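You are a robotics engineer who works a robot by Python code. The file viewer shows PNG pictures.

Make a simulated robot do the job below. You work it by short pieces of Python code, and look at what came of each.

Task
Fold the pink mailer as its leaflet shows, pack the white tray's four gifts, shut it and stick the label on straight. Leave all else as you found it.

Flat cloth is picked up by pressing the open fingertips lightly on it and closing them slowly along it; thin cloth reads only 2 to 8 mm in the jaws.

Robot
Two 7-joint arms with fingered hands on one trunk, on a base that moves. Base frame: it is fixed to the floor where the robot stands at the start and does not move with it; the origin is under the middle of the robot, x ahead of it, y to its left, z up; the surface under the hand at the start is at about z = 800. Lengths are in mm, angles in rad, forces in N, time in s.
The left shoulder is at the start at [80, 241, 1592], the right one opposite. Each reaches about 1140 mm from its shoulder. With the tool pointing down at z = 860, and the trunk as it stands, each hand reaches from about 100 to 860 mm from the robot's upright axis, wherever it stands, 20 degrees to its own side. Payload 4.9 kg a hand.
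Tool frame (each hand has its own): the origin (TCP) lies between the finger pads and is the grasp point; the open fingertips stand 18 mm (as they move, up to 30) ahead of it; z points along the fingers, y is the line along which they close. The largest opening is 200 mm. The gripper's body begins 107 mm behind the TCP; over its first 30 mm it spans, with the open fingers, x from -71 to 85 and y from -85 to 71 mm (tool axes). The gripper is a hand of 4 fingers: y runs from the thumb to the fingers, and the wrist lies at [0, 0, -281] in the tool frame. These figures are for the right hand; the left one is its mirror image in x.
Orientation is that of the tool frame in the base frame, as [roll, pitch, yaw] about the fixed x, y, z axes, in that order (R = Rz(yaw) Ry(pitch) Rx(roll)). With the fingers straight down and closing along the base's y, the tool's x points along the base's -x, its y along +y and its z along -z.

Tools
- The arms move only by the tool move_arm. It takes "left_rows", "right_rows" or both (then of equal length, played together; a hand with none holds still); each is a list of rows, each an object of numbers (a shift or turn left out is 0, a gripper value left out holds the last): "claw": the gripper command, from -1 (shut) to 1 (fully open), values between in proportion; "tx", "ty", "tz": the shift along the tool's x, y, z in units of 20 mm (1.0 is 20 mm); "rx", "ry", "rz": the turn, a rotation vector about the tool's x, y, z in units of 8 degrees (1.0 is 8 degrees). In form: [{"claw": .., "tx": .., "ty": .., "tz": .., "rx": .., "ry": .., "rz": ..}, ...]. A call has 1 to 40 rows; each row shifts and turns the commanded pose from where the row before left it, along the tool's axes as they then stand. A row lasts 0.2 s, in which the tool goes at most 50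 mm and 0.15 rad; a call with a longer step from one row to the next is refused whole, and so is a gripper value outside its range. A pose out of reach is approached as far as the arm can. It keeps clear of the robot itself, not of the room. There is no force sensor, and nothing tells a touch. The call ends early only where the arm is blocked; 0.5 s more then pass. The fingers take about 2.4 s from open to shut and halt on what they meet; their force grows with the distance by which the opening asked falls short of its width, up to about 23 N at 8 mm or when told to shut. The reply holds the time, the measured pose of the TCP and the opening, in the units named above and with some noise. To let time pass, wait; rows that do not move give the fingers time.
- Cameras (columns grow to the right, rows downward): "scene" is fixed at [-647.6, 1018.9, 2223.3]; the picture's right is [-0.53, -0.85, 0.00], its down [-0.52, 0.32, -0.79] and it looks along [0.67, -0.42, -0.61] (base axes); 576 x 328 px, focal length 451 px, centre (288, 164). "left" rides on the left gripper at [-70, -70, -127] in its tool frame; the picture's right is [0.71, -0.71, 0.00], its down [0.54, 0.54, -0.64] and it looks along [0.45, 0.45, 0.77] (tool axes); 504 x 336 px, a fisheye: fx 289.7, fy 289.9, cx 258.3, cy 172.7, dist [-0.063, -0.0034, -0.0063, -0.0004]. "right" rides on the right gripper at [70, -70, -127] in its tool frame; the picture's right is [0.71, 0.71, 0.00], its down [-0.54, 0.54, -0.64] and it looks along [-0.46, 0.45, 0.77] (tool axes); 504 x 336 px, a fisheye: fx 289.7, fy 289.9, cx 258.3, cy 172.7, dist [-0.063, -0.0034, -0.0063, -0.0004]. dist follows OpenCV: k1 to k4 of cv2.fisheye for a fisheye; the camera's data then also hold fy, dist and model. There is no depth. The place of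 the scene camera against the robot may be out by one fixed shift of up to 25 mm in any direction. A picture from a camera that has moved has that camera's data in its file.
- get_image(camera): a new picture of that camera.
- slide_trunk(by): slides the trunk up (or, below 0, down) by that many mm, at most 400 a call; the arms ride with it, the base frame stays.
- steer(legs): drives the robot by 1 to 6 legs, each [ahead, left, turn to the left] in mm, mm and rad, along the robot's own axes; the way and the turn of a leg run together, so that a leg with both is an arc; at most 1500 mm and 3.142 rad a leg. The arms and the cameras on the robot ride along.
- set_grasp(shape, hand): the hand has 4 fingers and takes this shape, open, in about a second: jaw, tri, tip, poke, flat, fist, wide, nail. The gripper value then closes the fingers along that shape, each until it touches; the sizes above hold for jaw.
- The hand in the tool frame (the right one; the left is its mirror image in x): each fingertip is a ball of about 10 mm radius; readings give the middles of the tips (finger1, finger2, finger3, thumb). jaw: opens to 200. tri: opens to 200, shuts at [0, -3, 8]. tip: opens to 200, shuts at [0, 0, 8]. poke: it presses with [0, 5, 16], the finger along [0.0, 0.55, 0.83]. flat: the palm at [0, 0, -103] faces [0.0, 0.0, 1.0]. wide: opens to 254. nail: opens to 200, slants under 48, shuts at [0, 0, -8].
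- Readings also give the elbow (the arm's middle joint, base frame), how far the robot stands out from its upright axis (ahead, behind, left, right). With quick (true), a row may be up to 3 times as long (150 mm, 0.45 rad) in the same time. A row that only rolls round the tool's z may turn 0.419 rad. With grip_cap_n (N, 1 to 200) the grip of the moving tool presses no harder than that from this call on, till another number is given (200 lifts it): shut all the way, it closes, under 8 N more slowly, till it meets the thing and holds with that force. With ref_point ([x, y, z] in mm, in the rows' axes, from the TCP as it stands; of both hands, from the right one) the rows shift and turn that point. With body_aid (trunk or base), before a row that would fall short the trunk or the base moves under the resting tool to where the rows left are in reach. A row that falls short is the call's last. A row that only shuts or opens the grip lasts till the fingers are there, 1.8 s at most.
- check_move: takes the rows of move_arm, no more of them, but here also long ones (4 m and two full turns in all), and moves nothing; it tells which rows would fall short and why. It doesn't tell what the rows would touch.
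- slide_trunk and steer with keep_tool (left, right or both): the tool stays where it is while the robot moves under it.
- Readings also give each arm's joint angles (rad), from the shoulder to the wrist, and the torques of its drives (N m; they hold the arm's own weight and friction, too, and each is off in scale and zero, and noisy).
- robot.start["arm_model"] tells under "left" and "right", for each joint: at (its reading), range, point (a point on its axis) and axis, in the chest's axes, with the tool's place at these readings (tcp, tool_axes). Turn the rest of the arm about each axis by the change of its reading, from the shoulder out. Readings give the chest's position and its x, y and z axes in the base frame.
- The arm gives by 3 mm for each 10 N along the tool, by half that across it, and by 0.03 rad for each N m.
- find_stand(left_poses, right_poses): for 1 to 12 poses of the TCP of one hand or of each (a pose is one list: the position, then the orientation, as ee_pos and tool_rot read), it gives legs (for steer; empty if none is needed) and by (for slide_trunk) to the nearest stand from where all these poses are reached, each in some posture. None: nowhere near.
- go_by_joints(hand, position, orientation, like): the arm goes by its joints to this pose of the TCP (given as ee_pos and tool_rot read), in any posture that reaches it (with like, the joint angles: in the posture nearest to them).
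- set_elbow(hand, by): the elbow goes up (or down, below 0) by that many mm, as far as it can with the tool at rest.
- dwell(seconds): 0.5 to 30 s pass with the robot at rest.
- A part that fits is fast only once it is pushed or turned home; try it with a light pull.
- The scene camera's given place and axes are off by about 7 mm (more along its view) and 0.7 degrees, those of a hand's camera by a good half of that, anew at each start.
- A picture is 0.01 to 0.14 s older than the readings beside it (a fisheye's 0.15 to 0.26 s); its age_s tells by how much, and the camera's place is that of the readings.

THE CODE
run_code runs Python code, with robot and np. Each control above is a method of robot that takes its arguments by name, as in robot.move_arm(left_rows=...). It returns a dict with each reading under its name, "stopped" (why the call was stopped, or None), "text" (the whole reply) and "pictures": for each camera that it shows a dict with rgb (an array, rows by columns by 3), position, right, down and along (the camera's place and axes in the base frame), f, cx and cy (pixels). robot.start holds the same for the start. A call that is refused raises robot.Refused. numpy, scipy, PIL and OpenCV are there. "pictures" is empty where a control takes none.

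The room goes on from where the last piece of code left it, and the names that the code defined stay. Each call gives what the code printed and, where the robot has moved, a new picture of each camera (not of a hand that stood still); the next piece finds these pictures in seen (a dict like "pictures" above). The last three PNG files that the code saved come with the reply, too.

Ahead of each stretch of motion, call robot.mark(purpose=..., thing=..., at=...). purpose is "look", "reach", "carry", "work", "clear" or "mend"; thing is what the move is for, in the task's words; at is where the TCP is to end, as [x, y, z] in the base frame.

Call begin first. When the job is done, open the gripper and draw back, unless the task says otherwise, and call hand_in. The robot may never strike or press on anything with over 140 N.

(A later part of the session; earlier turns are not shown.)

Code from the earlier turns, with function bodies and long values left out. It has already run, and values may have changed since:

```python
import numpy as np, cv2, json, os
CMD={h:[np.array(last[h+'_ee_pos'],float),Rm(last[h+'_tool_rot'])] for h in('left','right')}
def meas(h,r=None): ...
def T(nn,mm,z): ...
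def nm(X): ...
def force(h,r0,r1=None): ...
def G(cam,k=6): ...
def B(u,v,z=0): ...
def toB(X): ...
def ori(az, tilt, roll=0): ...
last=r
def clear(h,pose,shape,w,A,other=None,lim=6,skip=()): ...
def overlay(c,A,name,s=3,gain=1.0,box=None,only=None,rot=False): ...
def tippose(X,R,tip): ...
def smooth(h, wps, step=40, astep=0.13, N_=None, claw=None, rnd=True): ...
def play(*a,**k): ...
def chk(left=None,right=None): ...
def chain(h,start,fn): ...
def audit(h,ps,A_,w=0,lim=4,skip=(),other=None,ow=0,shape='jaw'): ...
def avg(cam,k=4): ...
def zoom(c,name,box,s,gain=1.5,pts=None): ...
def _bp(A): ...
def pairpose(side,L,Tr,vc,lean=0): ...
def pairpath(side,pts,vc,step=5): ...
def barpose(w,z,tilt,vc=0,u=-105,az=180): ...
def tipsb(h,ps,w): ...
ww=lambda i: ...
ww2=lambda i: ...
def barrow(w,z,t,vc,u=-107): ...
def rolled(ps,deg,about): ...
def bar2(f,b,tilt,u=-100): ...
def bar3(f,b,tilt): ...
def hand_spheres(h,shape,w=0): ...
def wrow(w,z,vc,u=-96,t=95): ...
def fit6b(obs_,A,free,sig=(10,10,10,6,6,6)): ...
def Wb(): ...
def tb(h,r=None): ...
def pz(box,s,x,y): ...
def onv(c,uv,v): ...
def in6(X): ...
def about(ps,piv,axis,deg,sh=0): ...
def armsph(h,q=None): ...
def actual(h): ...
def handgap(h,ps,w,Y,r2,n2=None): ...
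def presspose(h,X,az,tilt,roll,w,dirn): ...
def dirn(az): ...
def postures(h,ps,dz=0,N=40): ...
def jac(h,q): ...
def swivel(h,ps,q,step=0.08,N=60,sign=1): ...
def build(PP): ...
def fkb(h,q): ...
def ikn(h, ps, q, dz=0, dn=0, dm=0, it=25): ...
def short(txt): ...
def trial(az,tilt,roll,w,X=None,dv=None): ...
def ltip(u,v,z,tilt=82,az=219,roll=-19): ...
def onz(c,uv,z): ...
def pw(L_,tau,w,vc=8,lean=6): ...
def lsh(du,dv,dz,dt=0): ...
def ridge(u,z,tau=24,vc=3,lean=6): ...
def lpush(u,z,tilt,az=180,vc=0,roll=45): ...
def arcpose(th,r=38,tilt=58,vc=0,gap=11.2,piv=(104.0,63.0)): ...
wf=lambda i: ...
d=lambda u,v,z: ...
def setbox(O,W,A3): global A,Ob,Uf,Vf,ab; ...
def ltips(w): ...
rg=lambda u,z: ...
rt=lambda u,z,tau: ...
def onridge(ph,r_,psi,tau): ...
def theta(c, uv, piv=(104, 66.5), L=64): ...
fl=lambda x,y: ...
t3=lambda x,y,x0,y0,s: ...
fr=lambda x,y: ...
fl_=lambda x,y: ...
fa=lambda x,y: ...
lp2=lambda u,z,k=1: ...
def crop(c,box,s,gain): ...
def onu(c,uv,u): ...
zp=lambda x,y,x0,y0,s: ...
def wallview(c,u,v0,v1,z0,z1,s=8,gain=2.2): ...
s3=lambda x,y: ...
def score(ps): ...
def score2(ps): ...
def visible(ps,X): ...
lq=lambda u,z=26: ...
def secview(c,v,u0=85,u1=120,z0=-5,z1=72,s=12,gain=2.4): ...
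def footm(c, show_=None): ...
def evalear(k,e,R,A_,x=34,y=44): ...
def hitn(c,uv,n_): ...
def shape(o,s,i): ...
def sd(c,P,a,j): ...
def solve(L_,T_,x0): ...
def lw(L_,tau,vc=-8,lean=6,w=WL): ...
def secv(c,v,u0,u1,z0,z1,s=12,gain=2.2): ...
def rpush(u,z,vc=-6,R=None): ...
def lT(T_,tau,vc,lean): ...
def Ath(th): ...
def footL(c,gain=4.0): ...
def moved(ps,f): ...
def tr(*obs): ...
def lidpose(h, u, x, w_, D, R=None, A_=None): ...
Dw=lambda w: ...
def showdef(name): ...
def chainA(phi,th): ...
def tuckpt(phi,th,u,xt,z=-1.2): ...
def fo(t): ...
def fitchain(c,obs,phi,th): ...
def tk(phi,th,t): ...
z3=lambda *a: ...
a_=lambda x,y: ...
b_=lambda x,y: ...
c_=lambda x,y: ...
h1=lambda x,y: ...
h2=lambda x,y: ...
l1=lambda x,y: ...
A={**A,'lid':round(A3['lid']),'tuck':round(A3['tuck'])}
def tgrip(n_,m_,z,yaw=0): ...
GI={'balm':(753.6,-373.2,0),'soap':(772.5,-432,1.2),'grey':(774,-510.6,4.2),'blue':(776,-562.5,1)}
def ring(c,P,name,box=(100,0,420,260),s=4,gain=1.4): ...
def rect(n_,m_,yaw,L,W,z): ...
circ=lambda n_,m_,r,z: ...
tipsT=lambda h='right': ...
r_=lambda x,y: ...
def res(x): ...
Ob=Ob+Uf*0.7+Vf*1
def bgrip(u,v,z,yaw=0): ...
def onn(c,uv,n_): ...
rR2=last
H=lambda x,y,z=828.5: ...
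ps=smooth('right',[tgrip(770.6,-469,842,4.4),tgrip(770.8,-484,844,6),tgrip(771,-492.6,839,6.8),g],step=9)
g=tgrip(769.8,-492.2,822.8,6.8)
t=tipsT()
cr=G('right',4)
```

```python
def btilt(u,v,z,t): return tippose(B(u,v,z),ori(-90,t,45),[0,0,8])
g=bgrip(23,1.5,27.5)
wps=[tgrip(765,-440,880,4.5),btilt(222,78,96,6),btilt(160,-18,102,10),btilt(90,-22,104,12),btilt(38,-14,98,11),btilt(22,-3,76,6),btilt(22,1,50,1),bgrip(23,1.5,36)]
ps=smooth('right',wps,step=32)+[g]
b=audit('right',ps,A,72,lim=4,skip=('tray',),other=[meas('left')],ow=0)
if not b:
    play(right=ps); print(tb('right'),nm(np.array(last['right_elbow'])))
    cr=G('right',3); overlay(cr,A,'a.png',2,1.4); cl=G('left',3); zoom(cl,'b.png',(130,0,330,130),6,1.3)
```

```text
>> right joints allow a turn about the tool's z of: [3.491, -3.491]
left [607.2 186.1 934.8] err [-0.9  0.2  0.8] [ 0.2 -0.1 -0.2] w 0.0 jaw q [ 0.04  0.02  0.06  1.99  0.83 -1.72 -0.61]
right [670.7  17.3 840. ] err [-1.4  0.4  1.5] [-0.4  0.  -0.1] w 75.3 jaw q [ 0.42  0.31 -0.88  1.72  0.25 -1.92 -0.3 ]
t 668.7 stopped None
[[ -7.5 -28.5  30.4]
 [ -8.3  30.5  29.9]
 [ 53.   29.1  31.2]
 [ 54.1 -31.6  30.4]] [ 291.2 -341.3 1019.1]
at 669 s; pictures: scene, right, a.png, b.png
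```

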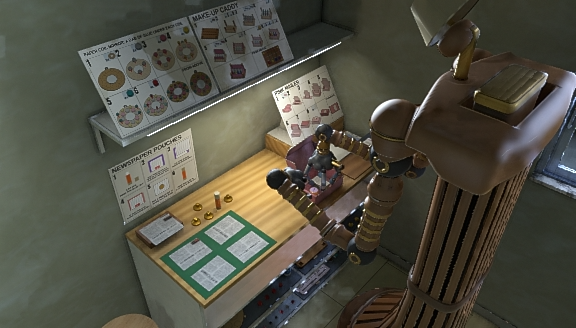

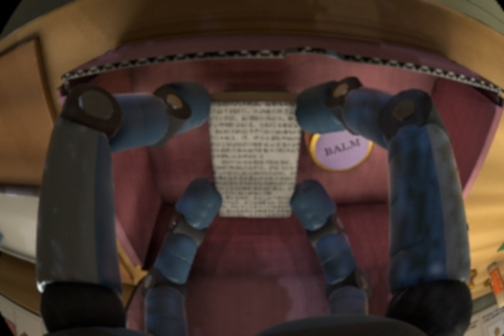

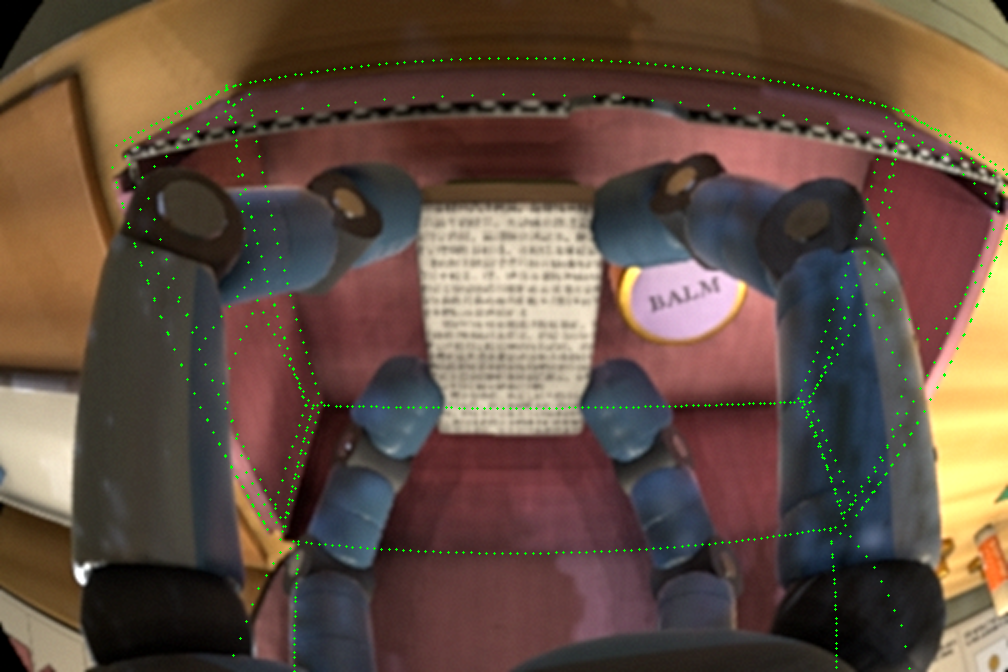

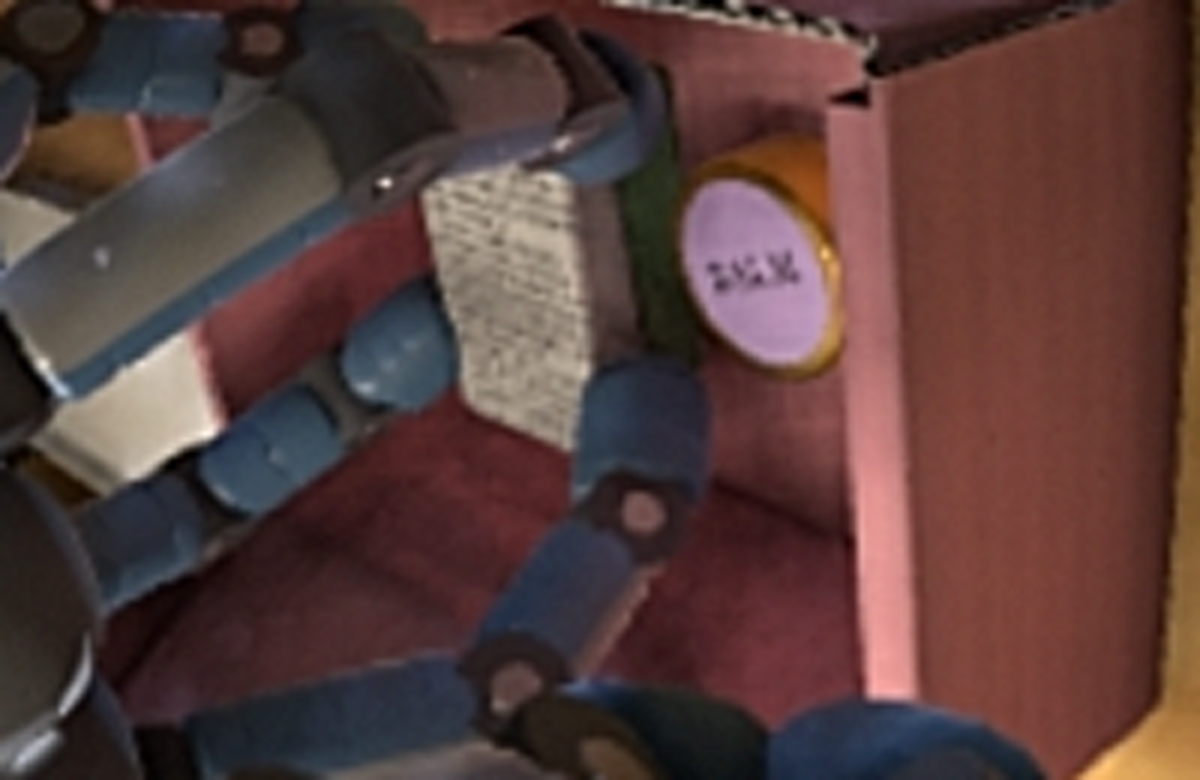

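```python
g=bgrip(23,1.5,25.5)
robot.mark(purpose='clear',thing='wrapped gift',at=btilt(22,-3,70,6)[0].tolist())
ps=[g,(g[0],g[1],86/100-1)]+chain('right',g,lambda:smooth('right',[bgrip(22.5,1,42),btilt(22,-2,66,6)],step=20))
play(right=ps,quiet=True)
cr0=G('right',2); overlay(cr0,A,'b.png',2,1.4)
wps=[btilt(26,-12,90,11),btilt(48,-22,104,13),btilt(95,-28,106,13),btilt(165,-22,106,11),btilt(225,80,106,7),btilt(290,112,92,4)]
ps=smooth('right',wps,step=34); ps[1]=ps[1][:2]+(70/100-1,)
b=audit('right',ps,A,lambda i:86 if i<2 else 70,lim=5)
if not b:
    robot.mark(purpose='reach',thing='hair-pin box in the white tray',at=tgrip(776,-562.5,824,1)[0].tolist())
    play(right=ps); e=nm(np.array(last['right_elbow'])); print(e,last['stands out'])
    if e[1]>-490:
        ps=smooth('right',[tgrip(776,-515,880,1),tgrip(776,-560,856,1)],step=28)
        if not audit('right',ps,A,70,lim=5):
            play(right=ps); print(nm(np.array(last['right_elbow'])),last['stands out'],tipsT())
            cr=G('right',5); ring(cr,rect(*GI['blue'],75,35,828),'a.png')
```

```text
>> right joints allow a turn about the tool's z of: [3.491, -3.84]
  >> right joints allow a turn about the tool's z of: [4.189, -2.793]
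left [608.7 185.3 934.5] err [ 0.6 -0.6  0.5] [ 0.3 -0.1 -0.1] w 0.0 jaw q [ 0.04  0.02  0.06  1.99  0.83 -1.72 -0.61]
right [ 852.8 -209.4  906. ] err [ 0.7 -0.6  3. ] [-0.3 -0.2  0. ] w 69.4 jaw q [ 0.66  0.54 -0.7   1.55  0.35 -1.88 -0.72]
t 674.8 stopped None
[ 349.6 -441.4 1072.9] [792.0, 300.0, 348.0, 451.0]
  >> right joints allow a turn about the tool's z of: [4.363, -2.269]
left [608.5 185.2 934.6] err [ 0.4 -0.7  0.6] [ 0.3 -0.1 -0.1] w 0.0 jaw q [ 0.04  0.01  0.06  1.99  0.83 -1.72 -0.61]
right [ 895.9 -340.   865.7] err [1.4 0.1 1.7] [-0.1 -0.  -0. ] w 69.4 jaw q [ 0.76  0.66 -0.67  1.24  0.4  -1.77 -0.92]
t 676.6 stopped None
[ 366.1 -493.2 1105.7] [803.0, 300.0, 348.0, 571.0] [[ 744.9 -529.   857.9]
 [ 808.8 -527.8  857.8]
 [ 809.9 -590.8  857.6]
 [ 746.1 -592.9  857.1]]
at 677 s; pictures: scene, right, b.png, a.png
```

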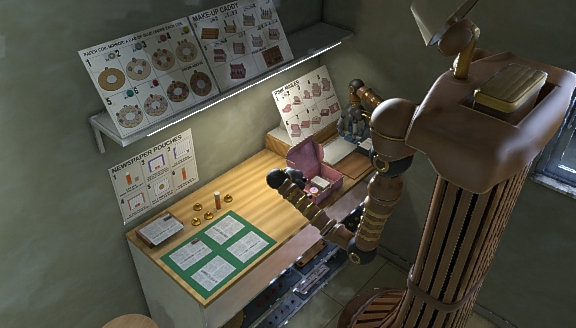

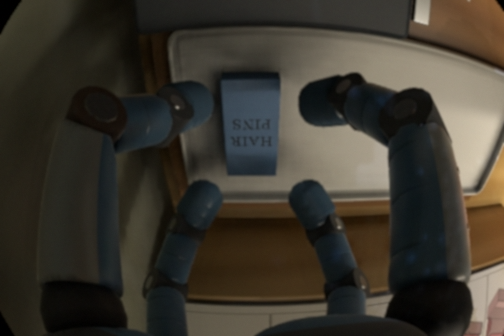

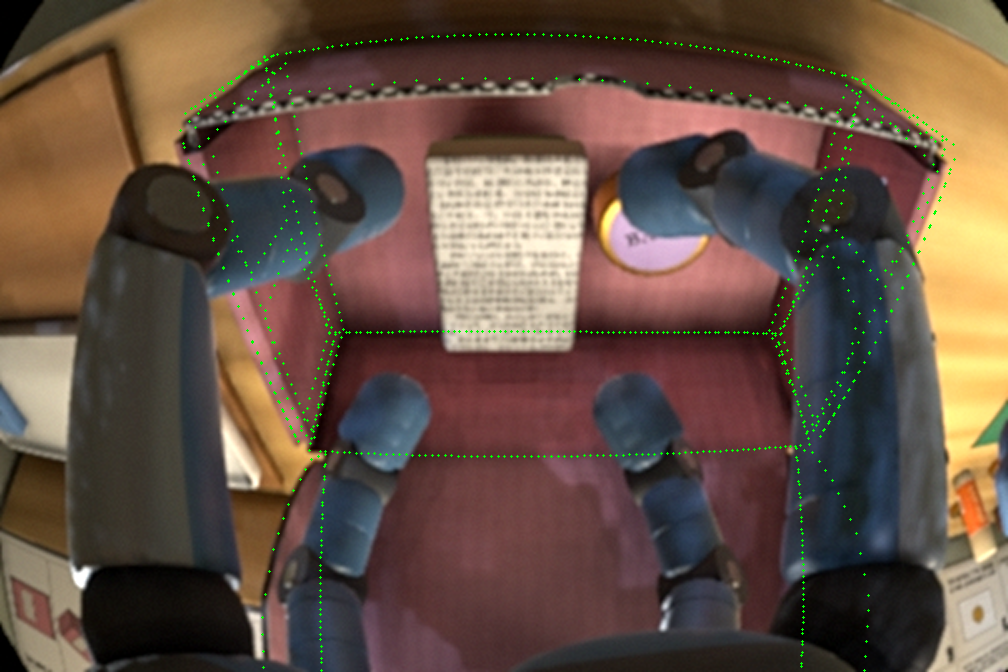

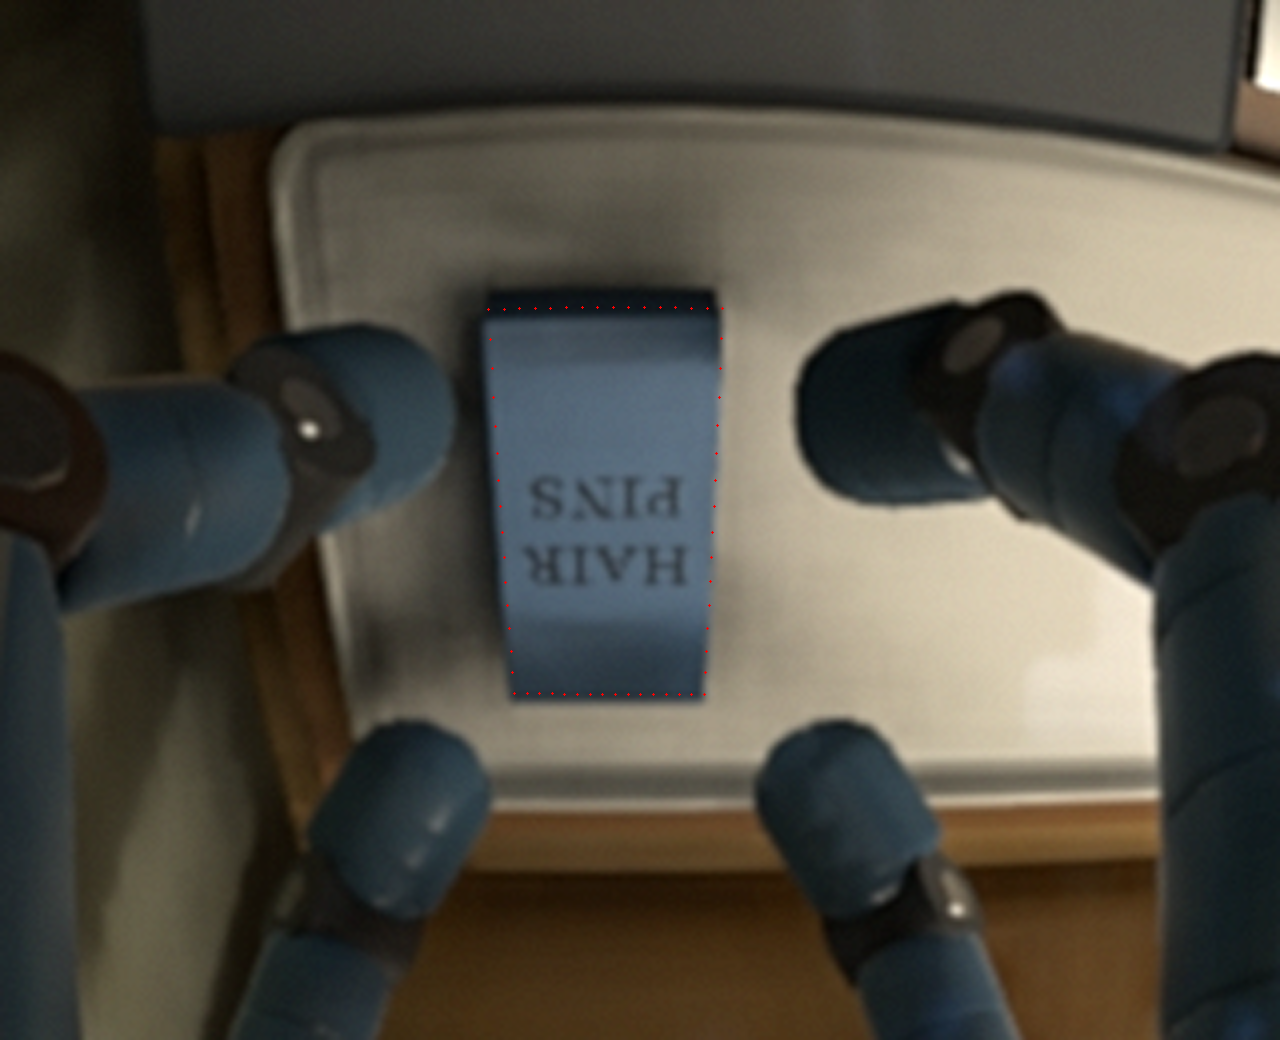

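```python
rR2=last
g=tgrip(776.5,-561.3,822.8,1)
play(right=smooth('right',[tgrip(776.5,-561.3,842,1),g],step=12),quiet=True); t=tipsT(); print(t,t.mean(0),force('right',rR2))
if t[:,2].max()<826.5:
    play(right=[(g[0],g[1],43/100-1)]); print(tipsT(),force('right',rR2))
cr=G('right',4); ring(cr,rect(777.5,-563,1,75,35,828),'a.png')
```

```text
>> right joints allow a turn about the tool's z of: [4.363, -2.269]
[[ 744.4 -529.9  824. ]
 [ 808.2 -528.8  823.9]
 [ 809.4 -591.8  823.7]
 [ 745.5 -593.9  823.2]] [ 776.875 -561.1    823.7  ] [0.3 0.5 4.4]
  >> right joints allow a turn about the tool's z of: [4.363, -2.269]
left [608.7 185.  934.7] err [ 0.6 -0.9  0.7] [ 0.3 -0.1 -0.1] w 0.0 jaw q [ 0.04  0.01  0.06  1.99  0.83 -1.72 -0.61]
right [ 895.3 -342.3  831.1] err [-0.  -1.1  0.3] [-0.2 -0.1 -0. ] w 56.4 jaw q [ 0.75  0.65 -0.67  1.17  0.39 -1.7  -0.94]
t 678.7 stopped None
[[ 752.3 -536.5  823.8]
 [ 799.5 -536.5  823.9]
 [ 799.8 -587.4  824.3]
 [ 751.7 -587.4  824. ]] [ 0.7 -0.3  1.9]
at 679 s; pictures: scene, right, a.png
```

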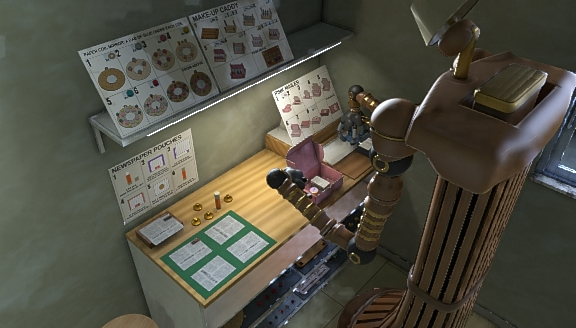

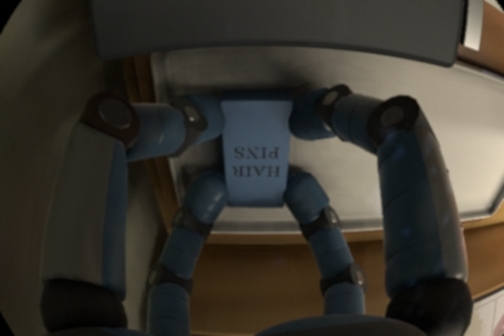

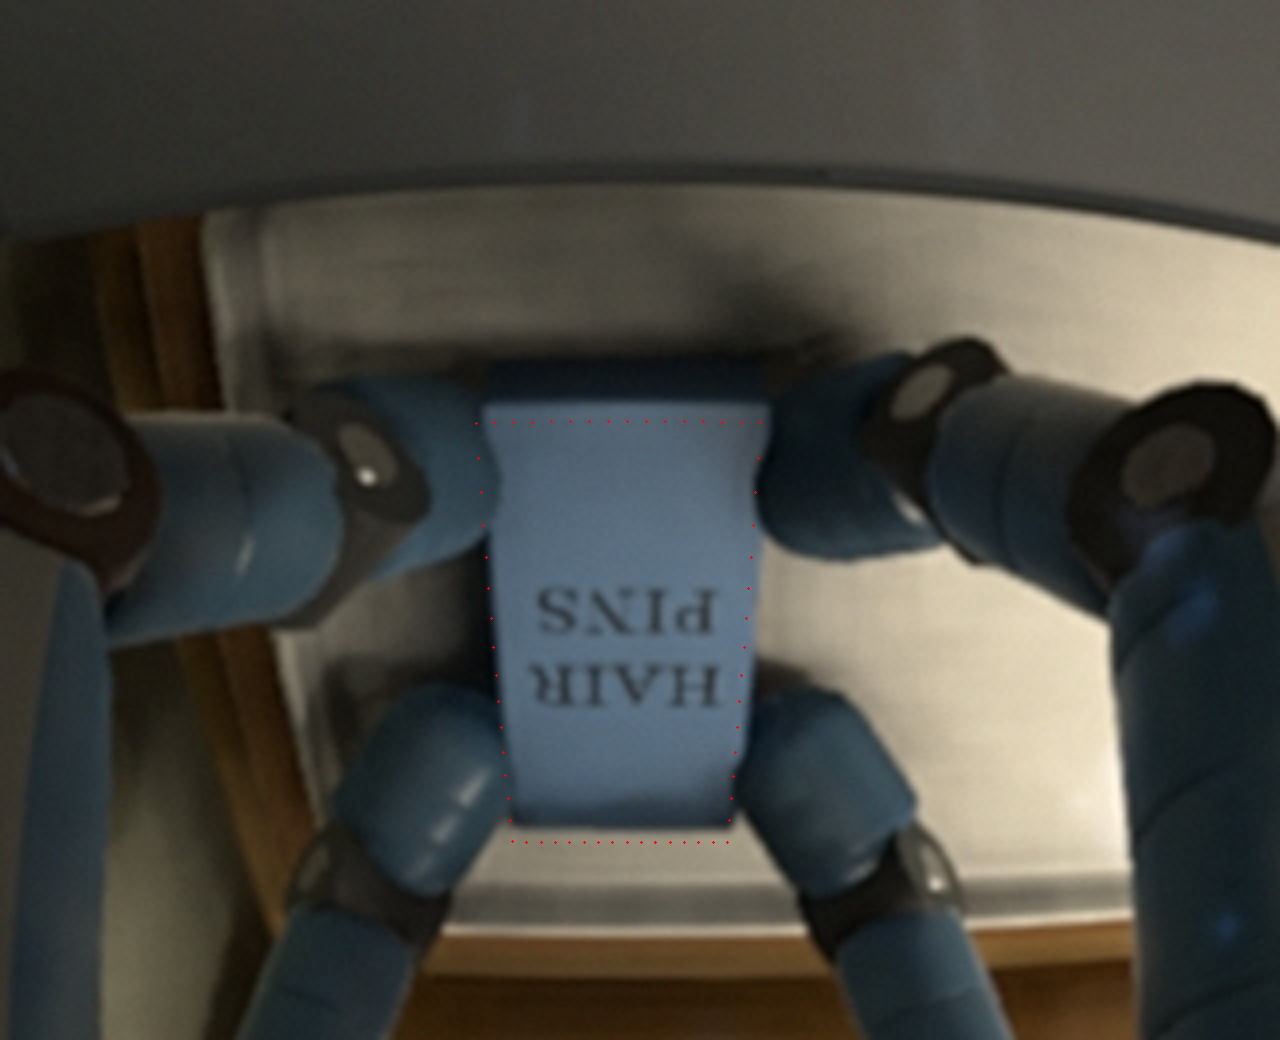

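```python
gc=(onz(cr0,zp(425,157,0,0,2),31)+onz(cr0,zp(588,157,0,0,2),31)+onz(cr0,zp(445,351,0,0,2),31)+onz(cr0,zp(573,351,0,0,2),31))/4; print(gc)
g=bgrip(gc[0],gc[1]+1.5,40.5)
wps=[tgrip(776.5,-559,846,1),tgrip(775,-520,876,1),tgrip(765,-440,890,1),btilt(222,78,98,6),btilt(160,-18,104,10),btilt(90,-22,106,12),btilt(38,-12,100,11),btilt(gc[0],gc[1]-2,78,5),bgrip(gc[0],gc[1]+1.5,52)]
ps=smooth('right',wps,step=32)+[g]
b=audit('right',ps,A,54,lim=4,skip=('tray',),other=[meas('left')],ow=0)
if not b:
    robot.mark(purpose='carry',thing='hair-pin box into the mailer',at=g[0].tolist())
    play(right=ps); print(tb('right'),nm(np.array(last['right_elbow'])))
    cr=G('right',3); overlay(cr,A,'a.png',2,1.4); cl=G('left',3); zoom(cl,'b.png',(130,0,330,130),6,1.3)
```

```text
[24.2671654   5.74713146 31.        ]
  >> right joints allow a turn about the tool's z of: [3.491, -3.491]
left [606.7 185.9 934.9] err [-1.4 -0.   0.9] [ 0.2 -0.2 -0.1] w 0.0 jaw q [ 0.04  0.02  0.06  1.98  0.83 -1.72 -0.61]
right [678.2  17.1 855.9] err [ 0.3 -0.2  4.4] [-0.3 -0.7 -0.1] w 55.0 jaw q [ 0.42  0.34 -0.88  1.73  0.27 -1.93 -0.28]
t 682.8 stopped None
[[ -1.6 -13.4  46. ]
 [ -0.7  25.6  49.5]
 [ 48.6  24.8  49.4]
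 [ 47.6 -15.7  47.2]] [ 302.2 -347.  1024.4]
at 683 s; pictures: scene, right, a.png, b.png
```

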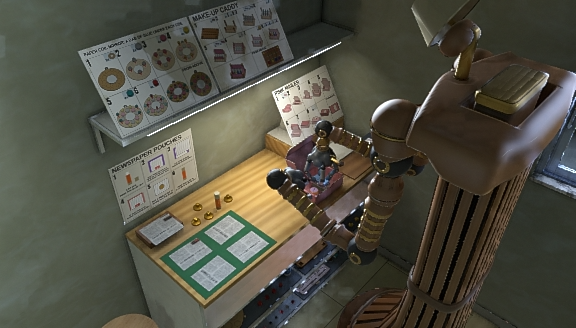

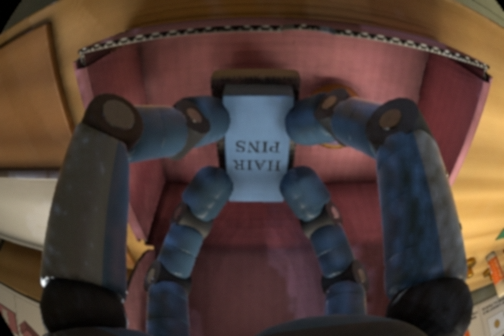

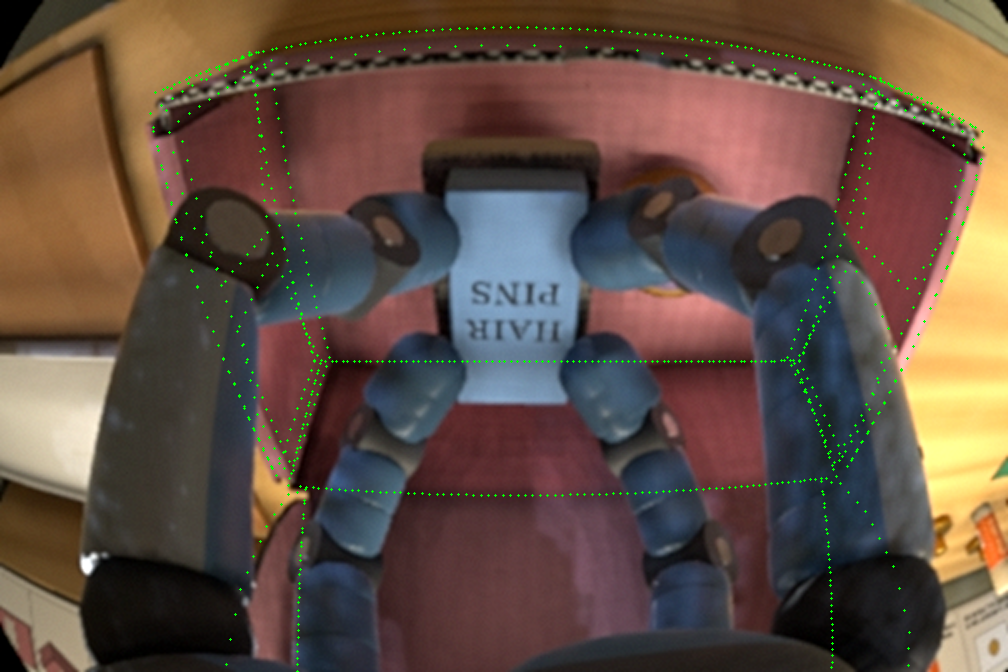

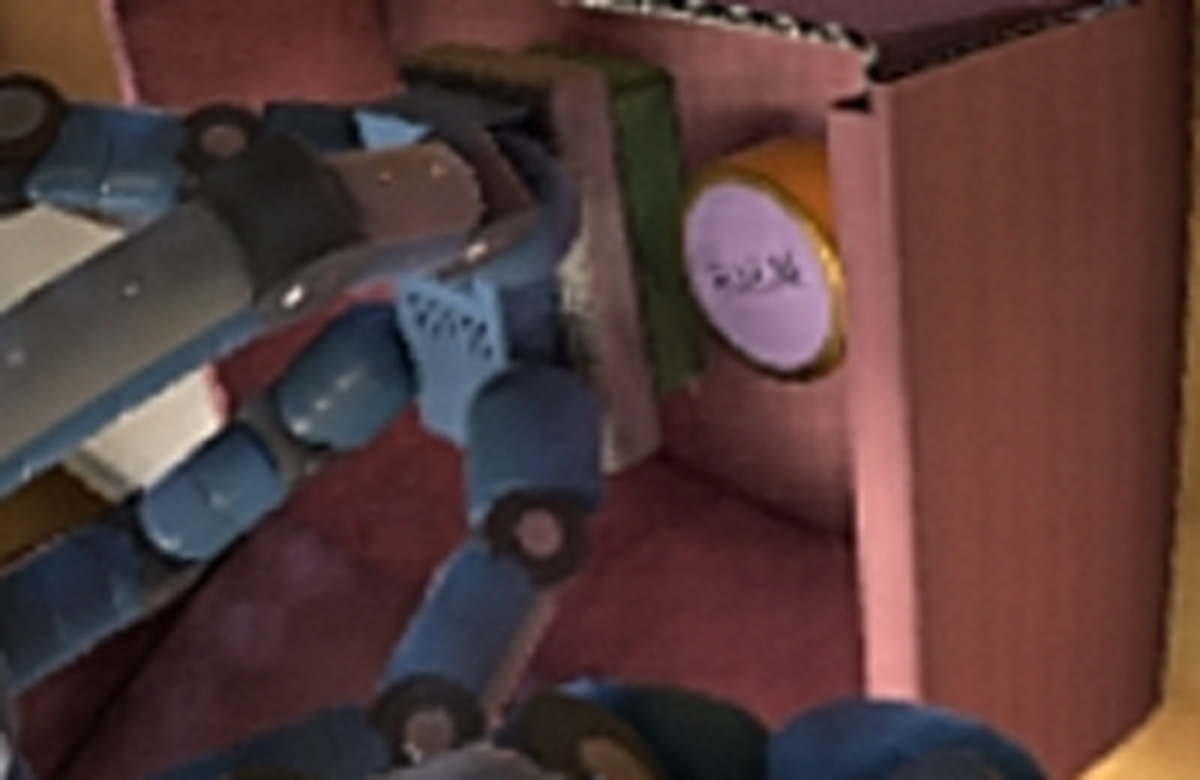

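```python
g=CMD['right']; g=(g[0]+[0,0,3],g[1])
robot.mark(purpose='clear',thing='hair-pin box',at=btilt(20,3,90,8)[0].tolist())
ps=[g,(g[0],g[1],67/100-1)]+chain('right',g,lambda:smooth('right',[bgrip(24,6,60),btilt(21,2,90,8)],step=20))
play(right=ps,quiet=True)
cr0=G('right',3); overlay(cr0,A,'b.png',2,1.4)
A={**chainA(-22,40),'dR':88,'dL':91}
ps=smooth('right',[btilt(12,4,150,16),btilt(4,22,225,22),btilt(0,55,268,24)],step=34)
b=audit('right',ps,A,67,lim=8)
if not b:
    robot.mark(purpose='reach',thing='tuck flap, to shut the lid',at=btilt(0,92,215,20)[0].tolist())
    play(right=ps); print(nm(np.array(last['right_elbow'])))
    cr=G('right',4); overlay(cr,A,'a.png',3,1.4); cl=G('left',4); overlay(cl,A,'c.png',3,1.5)
```

```text
>> right joints allow a turn about the tool's z of: [3.491, -3.84]
  >> right joints allow a turn about the tool's z of: [2.967, -4.189]
left [607.6 185.9 934.7] err [-0.5 -0.   0.7] [ 0.2 -0.2 -0.1] w 0.0 jaw q [ 0.04  0.01  0.06  1.99  0.83 -1.72 -0.61]
right [ 712.4   51.8 1077. ] err [-1.5 -1.2 -1.3] [-0.2 -0.  -0.1] w 66.9 jaw q [ 0.53  0.67 -1.14  2.13  0.4  -2.01  0.06]
t 687.5 stopped None
[ 396.7 -417.5 1095.7]
at 688 s; pictures: scene, right, b.png, a.png, c.png
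```

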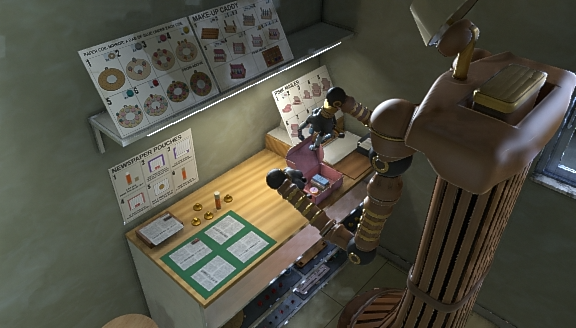

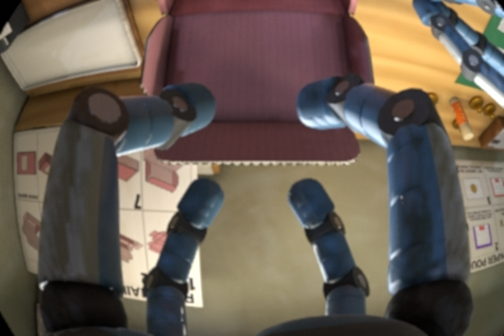

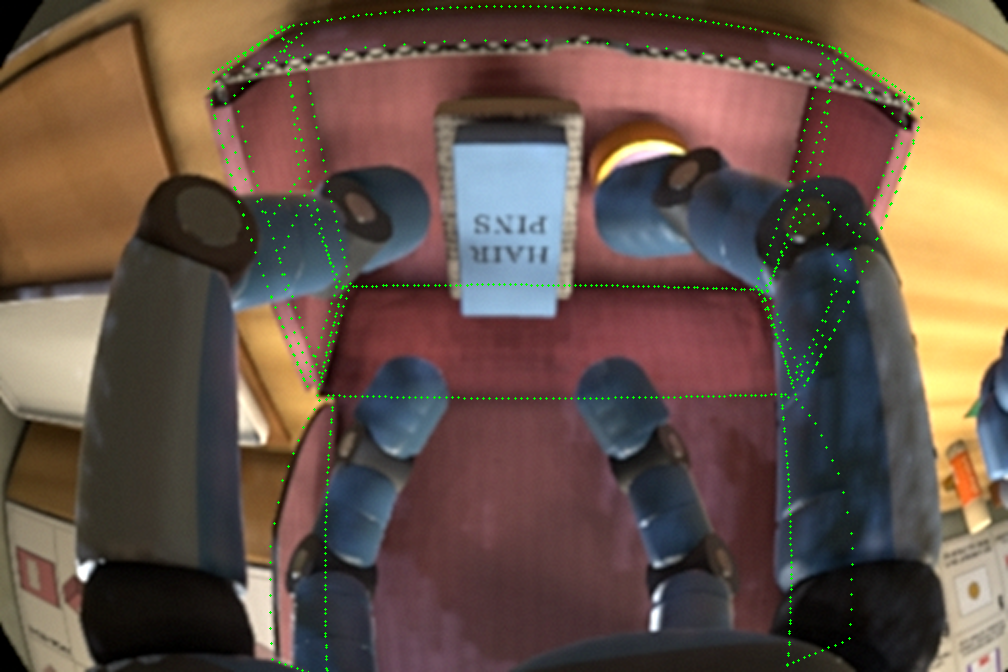

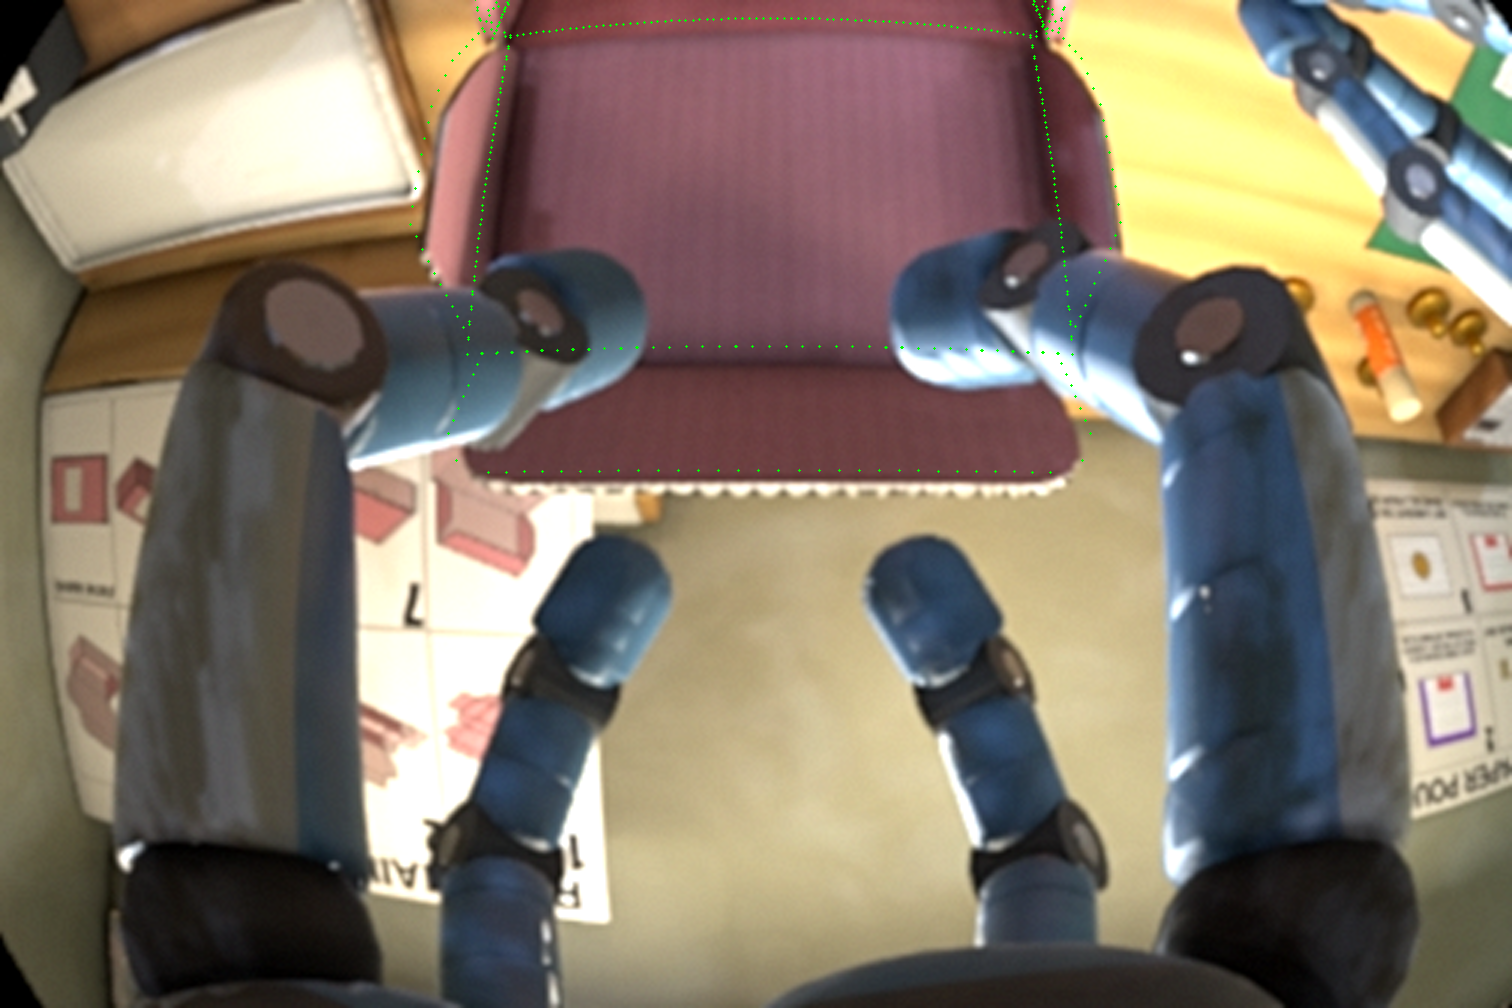

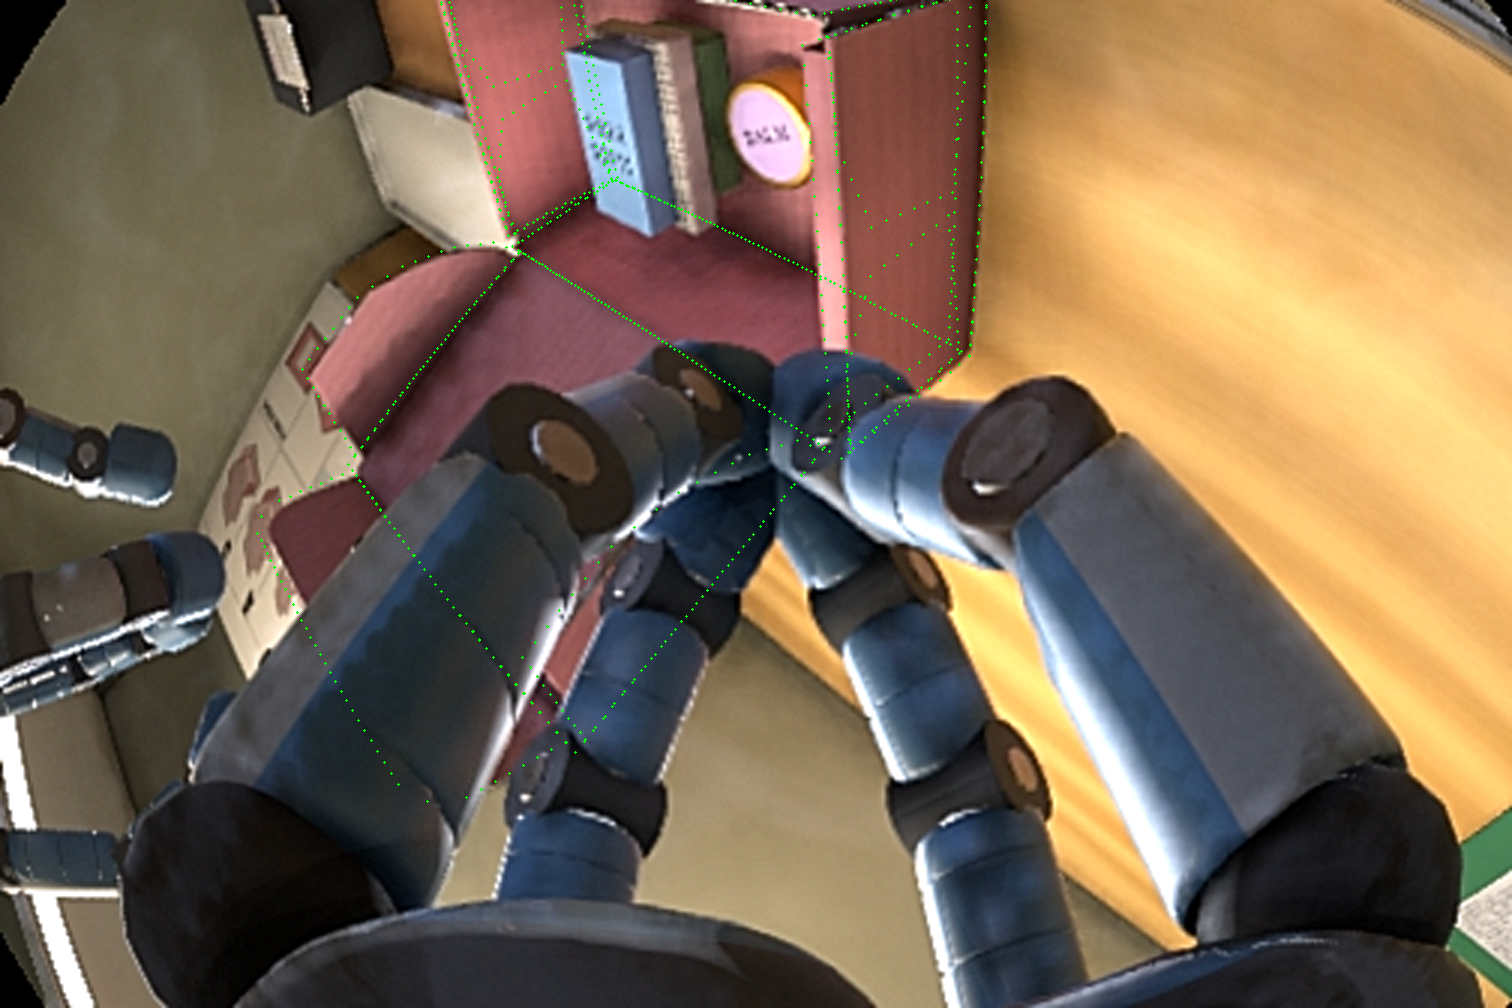

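```python
for a,b in [((453,143),(566,50)),((567,143),(617,58)),((462,317),(597,205)),((556,317),(648,236))]:
    X,e=tr((cr0,z3(*a,0,0,2)),(cl,b)); print(toB(T(*X)).round(1),e)
for a,b in [((480,487),(277,520))]: print(toB(T(*tr((cr,a),(cl,b))[0])).round(1),toB(tuckpt(-22,40,85,53)).round(1))
DD=Dw(67)
def push(phi,th,xt,t,gap=0,u=0):
    X=tuckpt(phi,th,u,xt,-2.4-10-gap); R=fo(t); yb=R@np.array([-1,1,0])/2**.5
    return tippose(X-yb*DD/2,R,[0,0,8])
R=fo(20); print(toB(Ob+R@np.array([-1,1,0])/2**.5*10).round(1))
P1=[(-22,41,46,22,9),(-22,42,44,20,0),(-10,53,43,20,0),(5,63,42,20,0),(20,69,41,22,0),(35,73,40,27,0)]
P2=[(48,82,38,36,0),(58,92,35,45,0),(64,97,32,50,0),(70,97,29,52,0)]
for k in P1+P2:
    q=push(*k); A_=chainA(k[0],k[1]); print(k,toB(q[0]).round(),toB(tuckpt(k[0],k[1],0,57)).round(),clear('right',q,'jaw',67,A_,lim=5)[:5])
ps=smooth('right',[btilt(0,86,245,23)]+[push(*k) for k in P1+P2],step=20); print(len(ps),chk(right=ps))
```

```text
[ 39.9 -34.   46.5] [0.5 0.5]
[  4.9 -35.1  47.2] [1.2 1.2]
[41.1 38.4 48.8] [1.7 1.7]
[ 5.  39.6 49. ] [0.6 0.6]
[ 86.  117.  231.1] [ 85.  106.5 234.6]
[-0.   9.4  3.4]
(-22, 41, 46, 22, 9) [ -0.  95. 230.] [  0. 104. 238.] []
(-22, 42, 44, 20, 0) [  0.  87. 226.] [  0. 103. 238.] [('tuck', 'f2tip', 0), ('tuck', 'f3tip', 0), ('tuck', 'f3d', 2), ('tuck', 'f2d', 2)]
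(-10, 53, 43, 20, 0) [ -0.  44. 228.] [ -0.  58. 234.] [('tuck', 'f2tip', 0), ('tuck', 'f3tip', 0), ('tuck', 'f3d', 4), ('tuck', 'f2d', 4)]
(5, 63, 42, 20, 0) [  0.  -4. 217.] [ -0.   9. 215.] [('tuck', 'f2tip', 0), ('tuck', 'f3tip', 0)]
(20, 69, 41, 22, 0) [  0. -44. 194.] [  0. -28. 188.] [('tuck', 'f2tip', 0), ('tuck', 'f3tip', 0)]
(35, 73, 40, 27, 0) [  0. -74. 162.] [  0. -56. 153.] [('tuck', 'f2tip', 0), ('tuck', 'f3tip', 0)]
(48, 82, 38, 36, 0) [  0. -90. 124.] [ -0. -68. 115.] [('tuck', 'f2tip', 0), ('tuck', 'f3tip', 0), ('tuck', 'f3d', 5), ('tuck', 'f2d', 5)]
(58, 92, 35, 45, 0) [ -0. -93.  92.] [ -0. -67.  83.] [('tuck', 'f2tip', 0), ('tuck', 'f3tip', 0), ('tuck', 'f3d', 4), ('tuck', 'f2d', 4)]
(64, 97, 32, 50, 0) [  0. -92.  76.] [  0. -64.  67.] [('tuck', 'f2tip', 0), ('tuck', 'f3tip', 0), ('tuck', 'f3d', 4), ('tuck', 'f2d', 4)]
(70, 97, 29, 52, 0) [  0. -93.  63.] [  0. -63.  52.] [('tuck', 'f2tip', 0), ('tuck', 'f3tip', 0), ('tuck', 'f3d', 3), ('tuck', 'f2d', 3)]
18 every row is in reach
right fingertips at the last pose, as now bent (base frame): [[553.0, 38.0, 835.0], [591.0, 49.0, 884.0], [607.0, -10.0, 884.0], [571.0, -21.0, 836.0]]
at 688 s; pictures: scene
```

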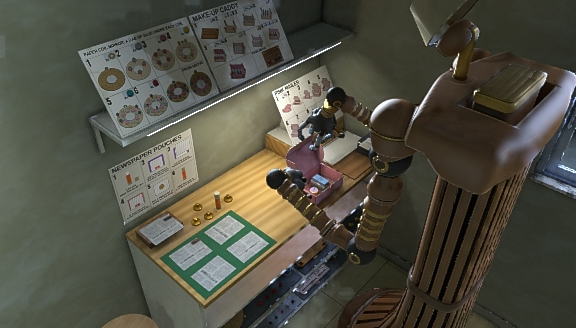

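```python
wps=[btilt(0,92,250,23),push(-22,41,43,22,15),push(-22,42,43,21,2),push(-10,53,42,20),push(5,63,41,20)]
ps=smooth('right',wps,step=14)
audit('right',ps[:6],A,67,lim=3)
robot.mark(purpose='work',thing='lid of the mailer (shut it)',at=ps[-1][0].tolist())
rR2=last
play(right=ps); print(tb('right'))
A={**A,'lid':10,'tuck':60}
cr=G('right',3); overlay(cr,A,'a.png',2,1.4); cl=G('left',4); overlay(cl,A,'c.png',3,1.5)
```

```text
>> right joints allow a turn about the tool's z of: [2.967, -4.363]
left [607.5 185.9 934.7] err [-0.6 -0.   0.7] [ 0.2 -0.2 -0.1] w 0.0 jaw q [ 0.04  0.02  0.06  1.98  0.83 -1.72 -0.61]
right [ 659.8   38.3 1018.1] err [-1.2  0.7 -1.5] [-0.2 -0.   0. ] w 66.9 jaw q [ 0.65  0.53 -1.27  2.18  0.33 -2.01  0.03]
t 690.7 stopped None
[[-32.5 -31.3 197.2]
 [-31.3  27.1 216.9]
 [ 30.4  26.9 217.9]
 [ 29.5 -30.2 197.5]]
at 691 s; pictures: scene, right, a.png, c.png
```

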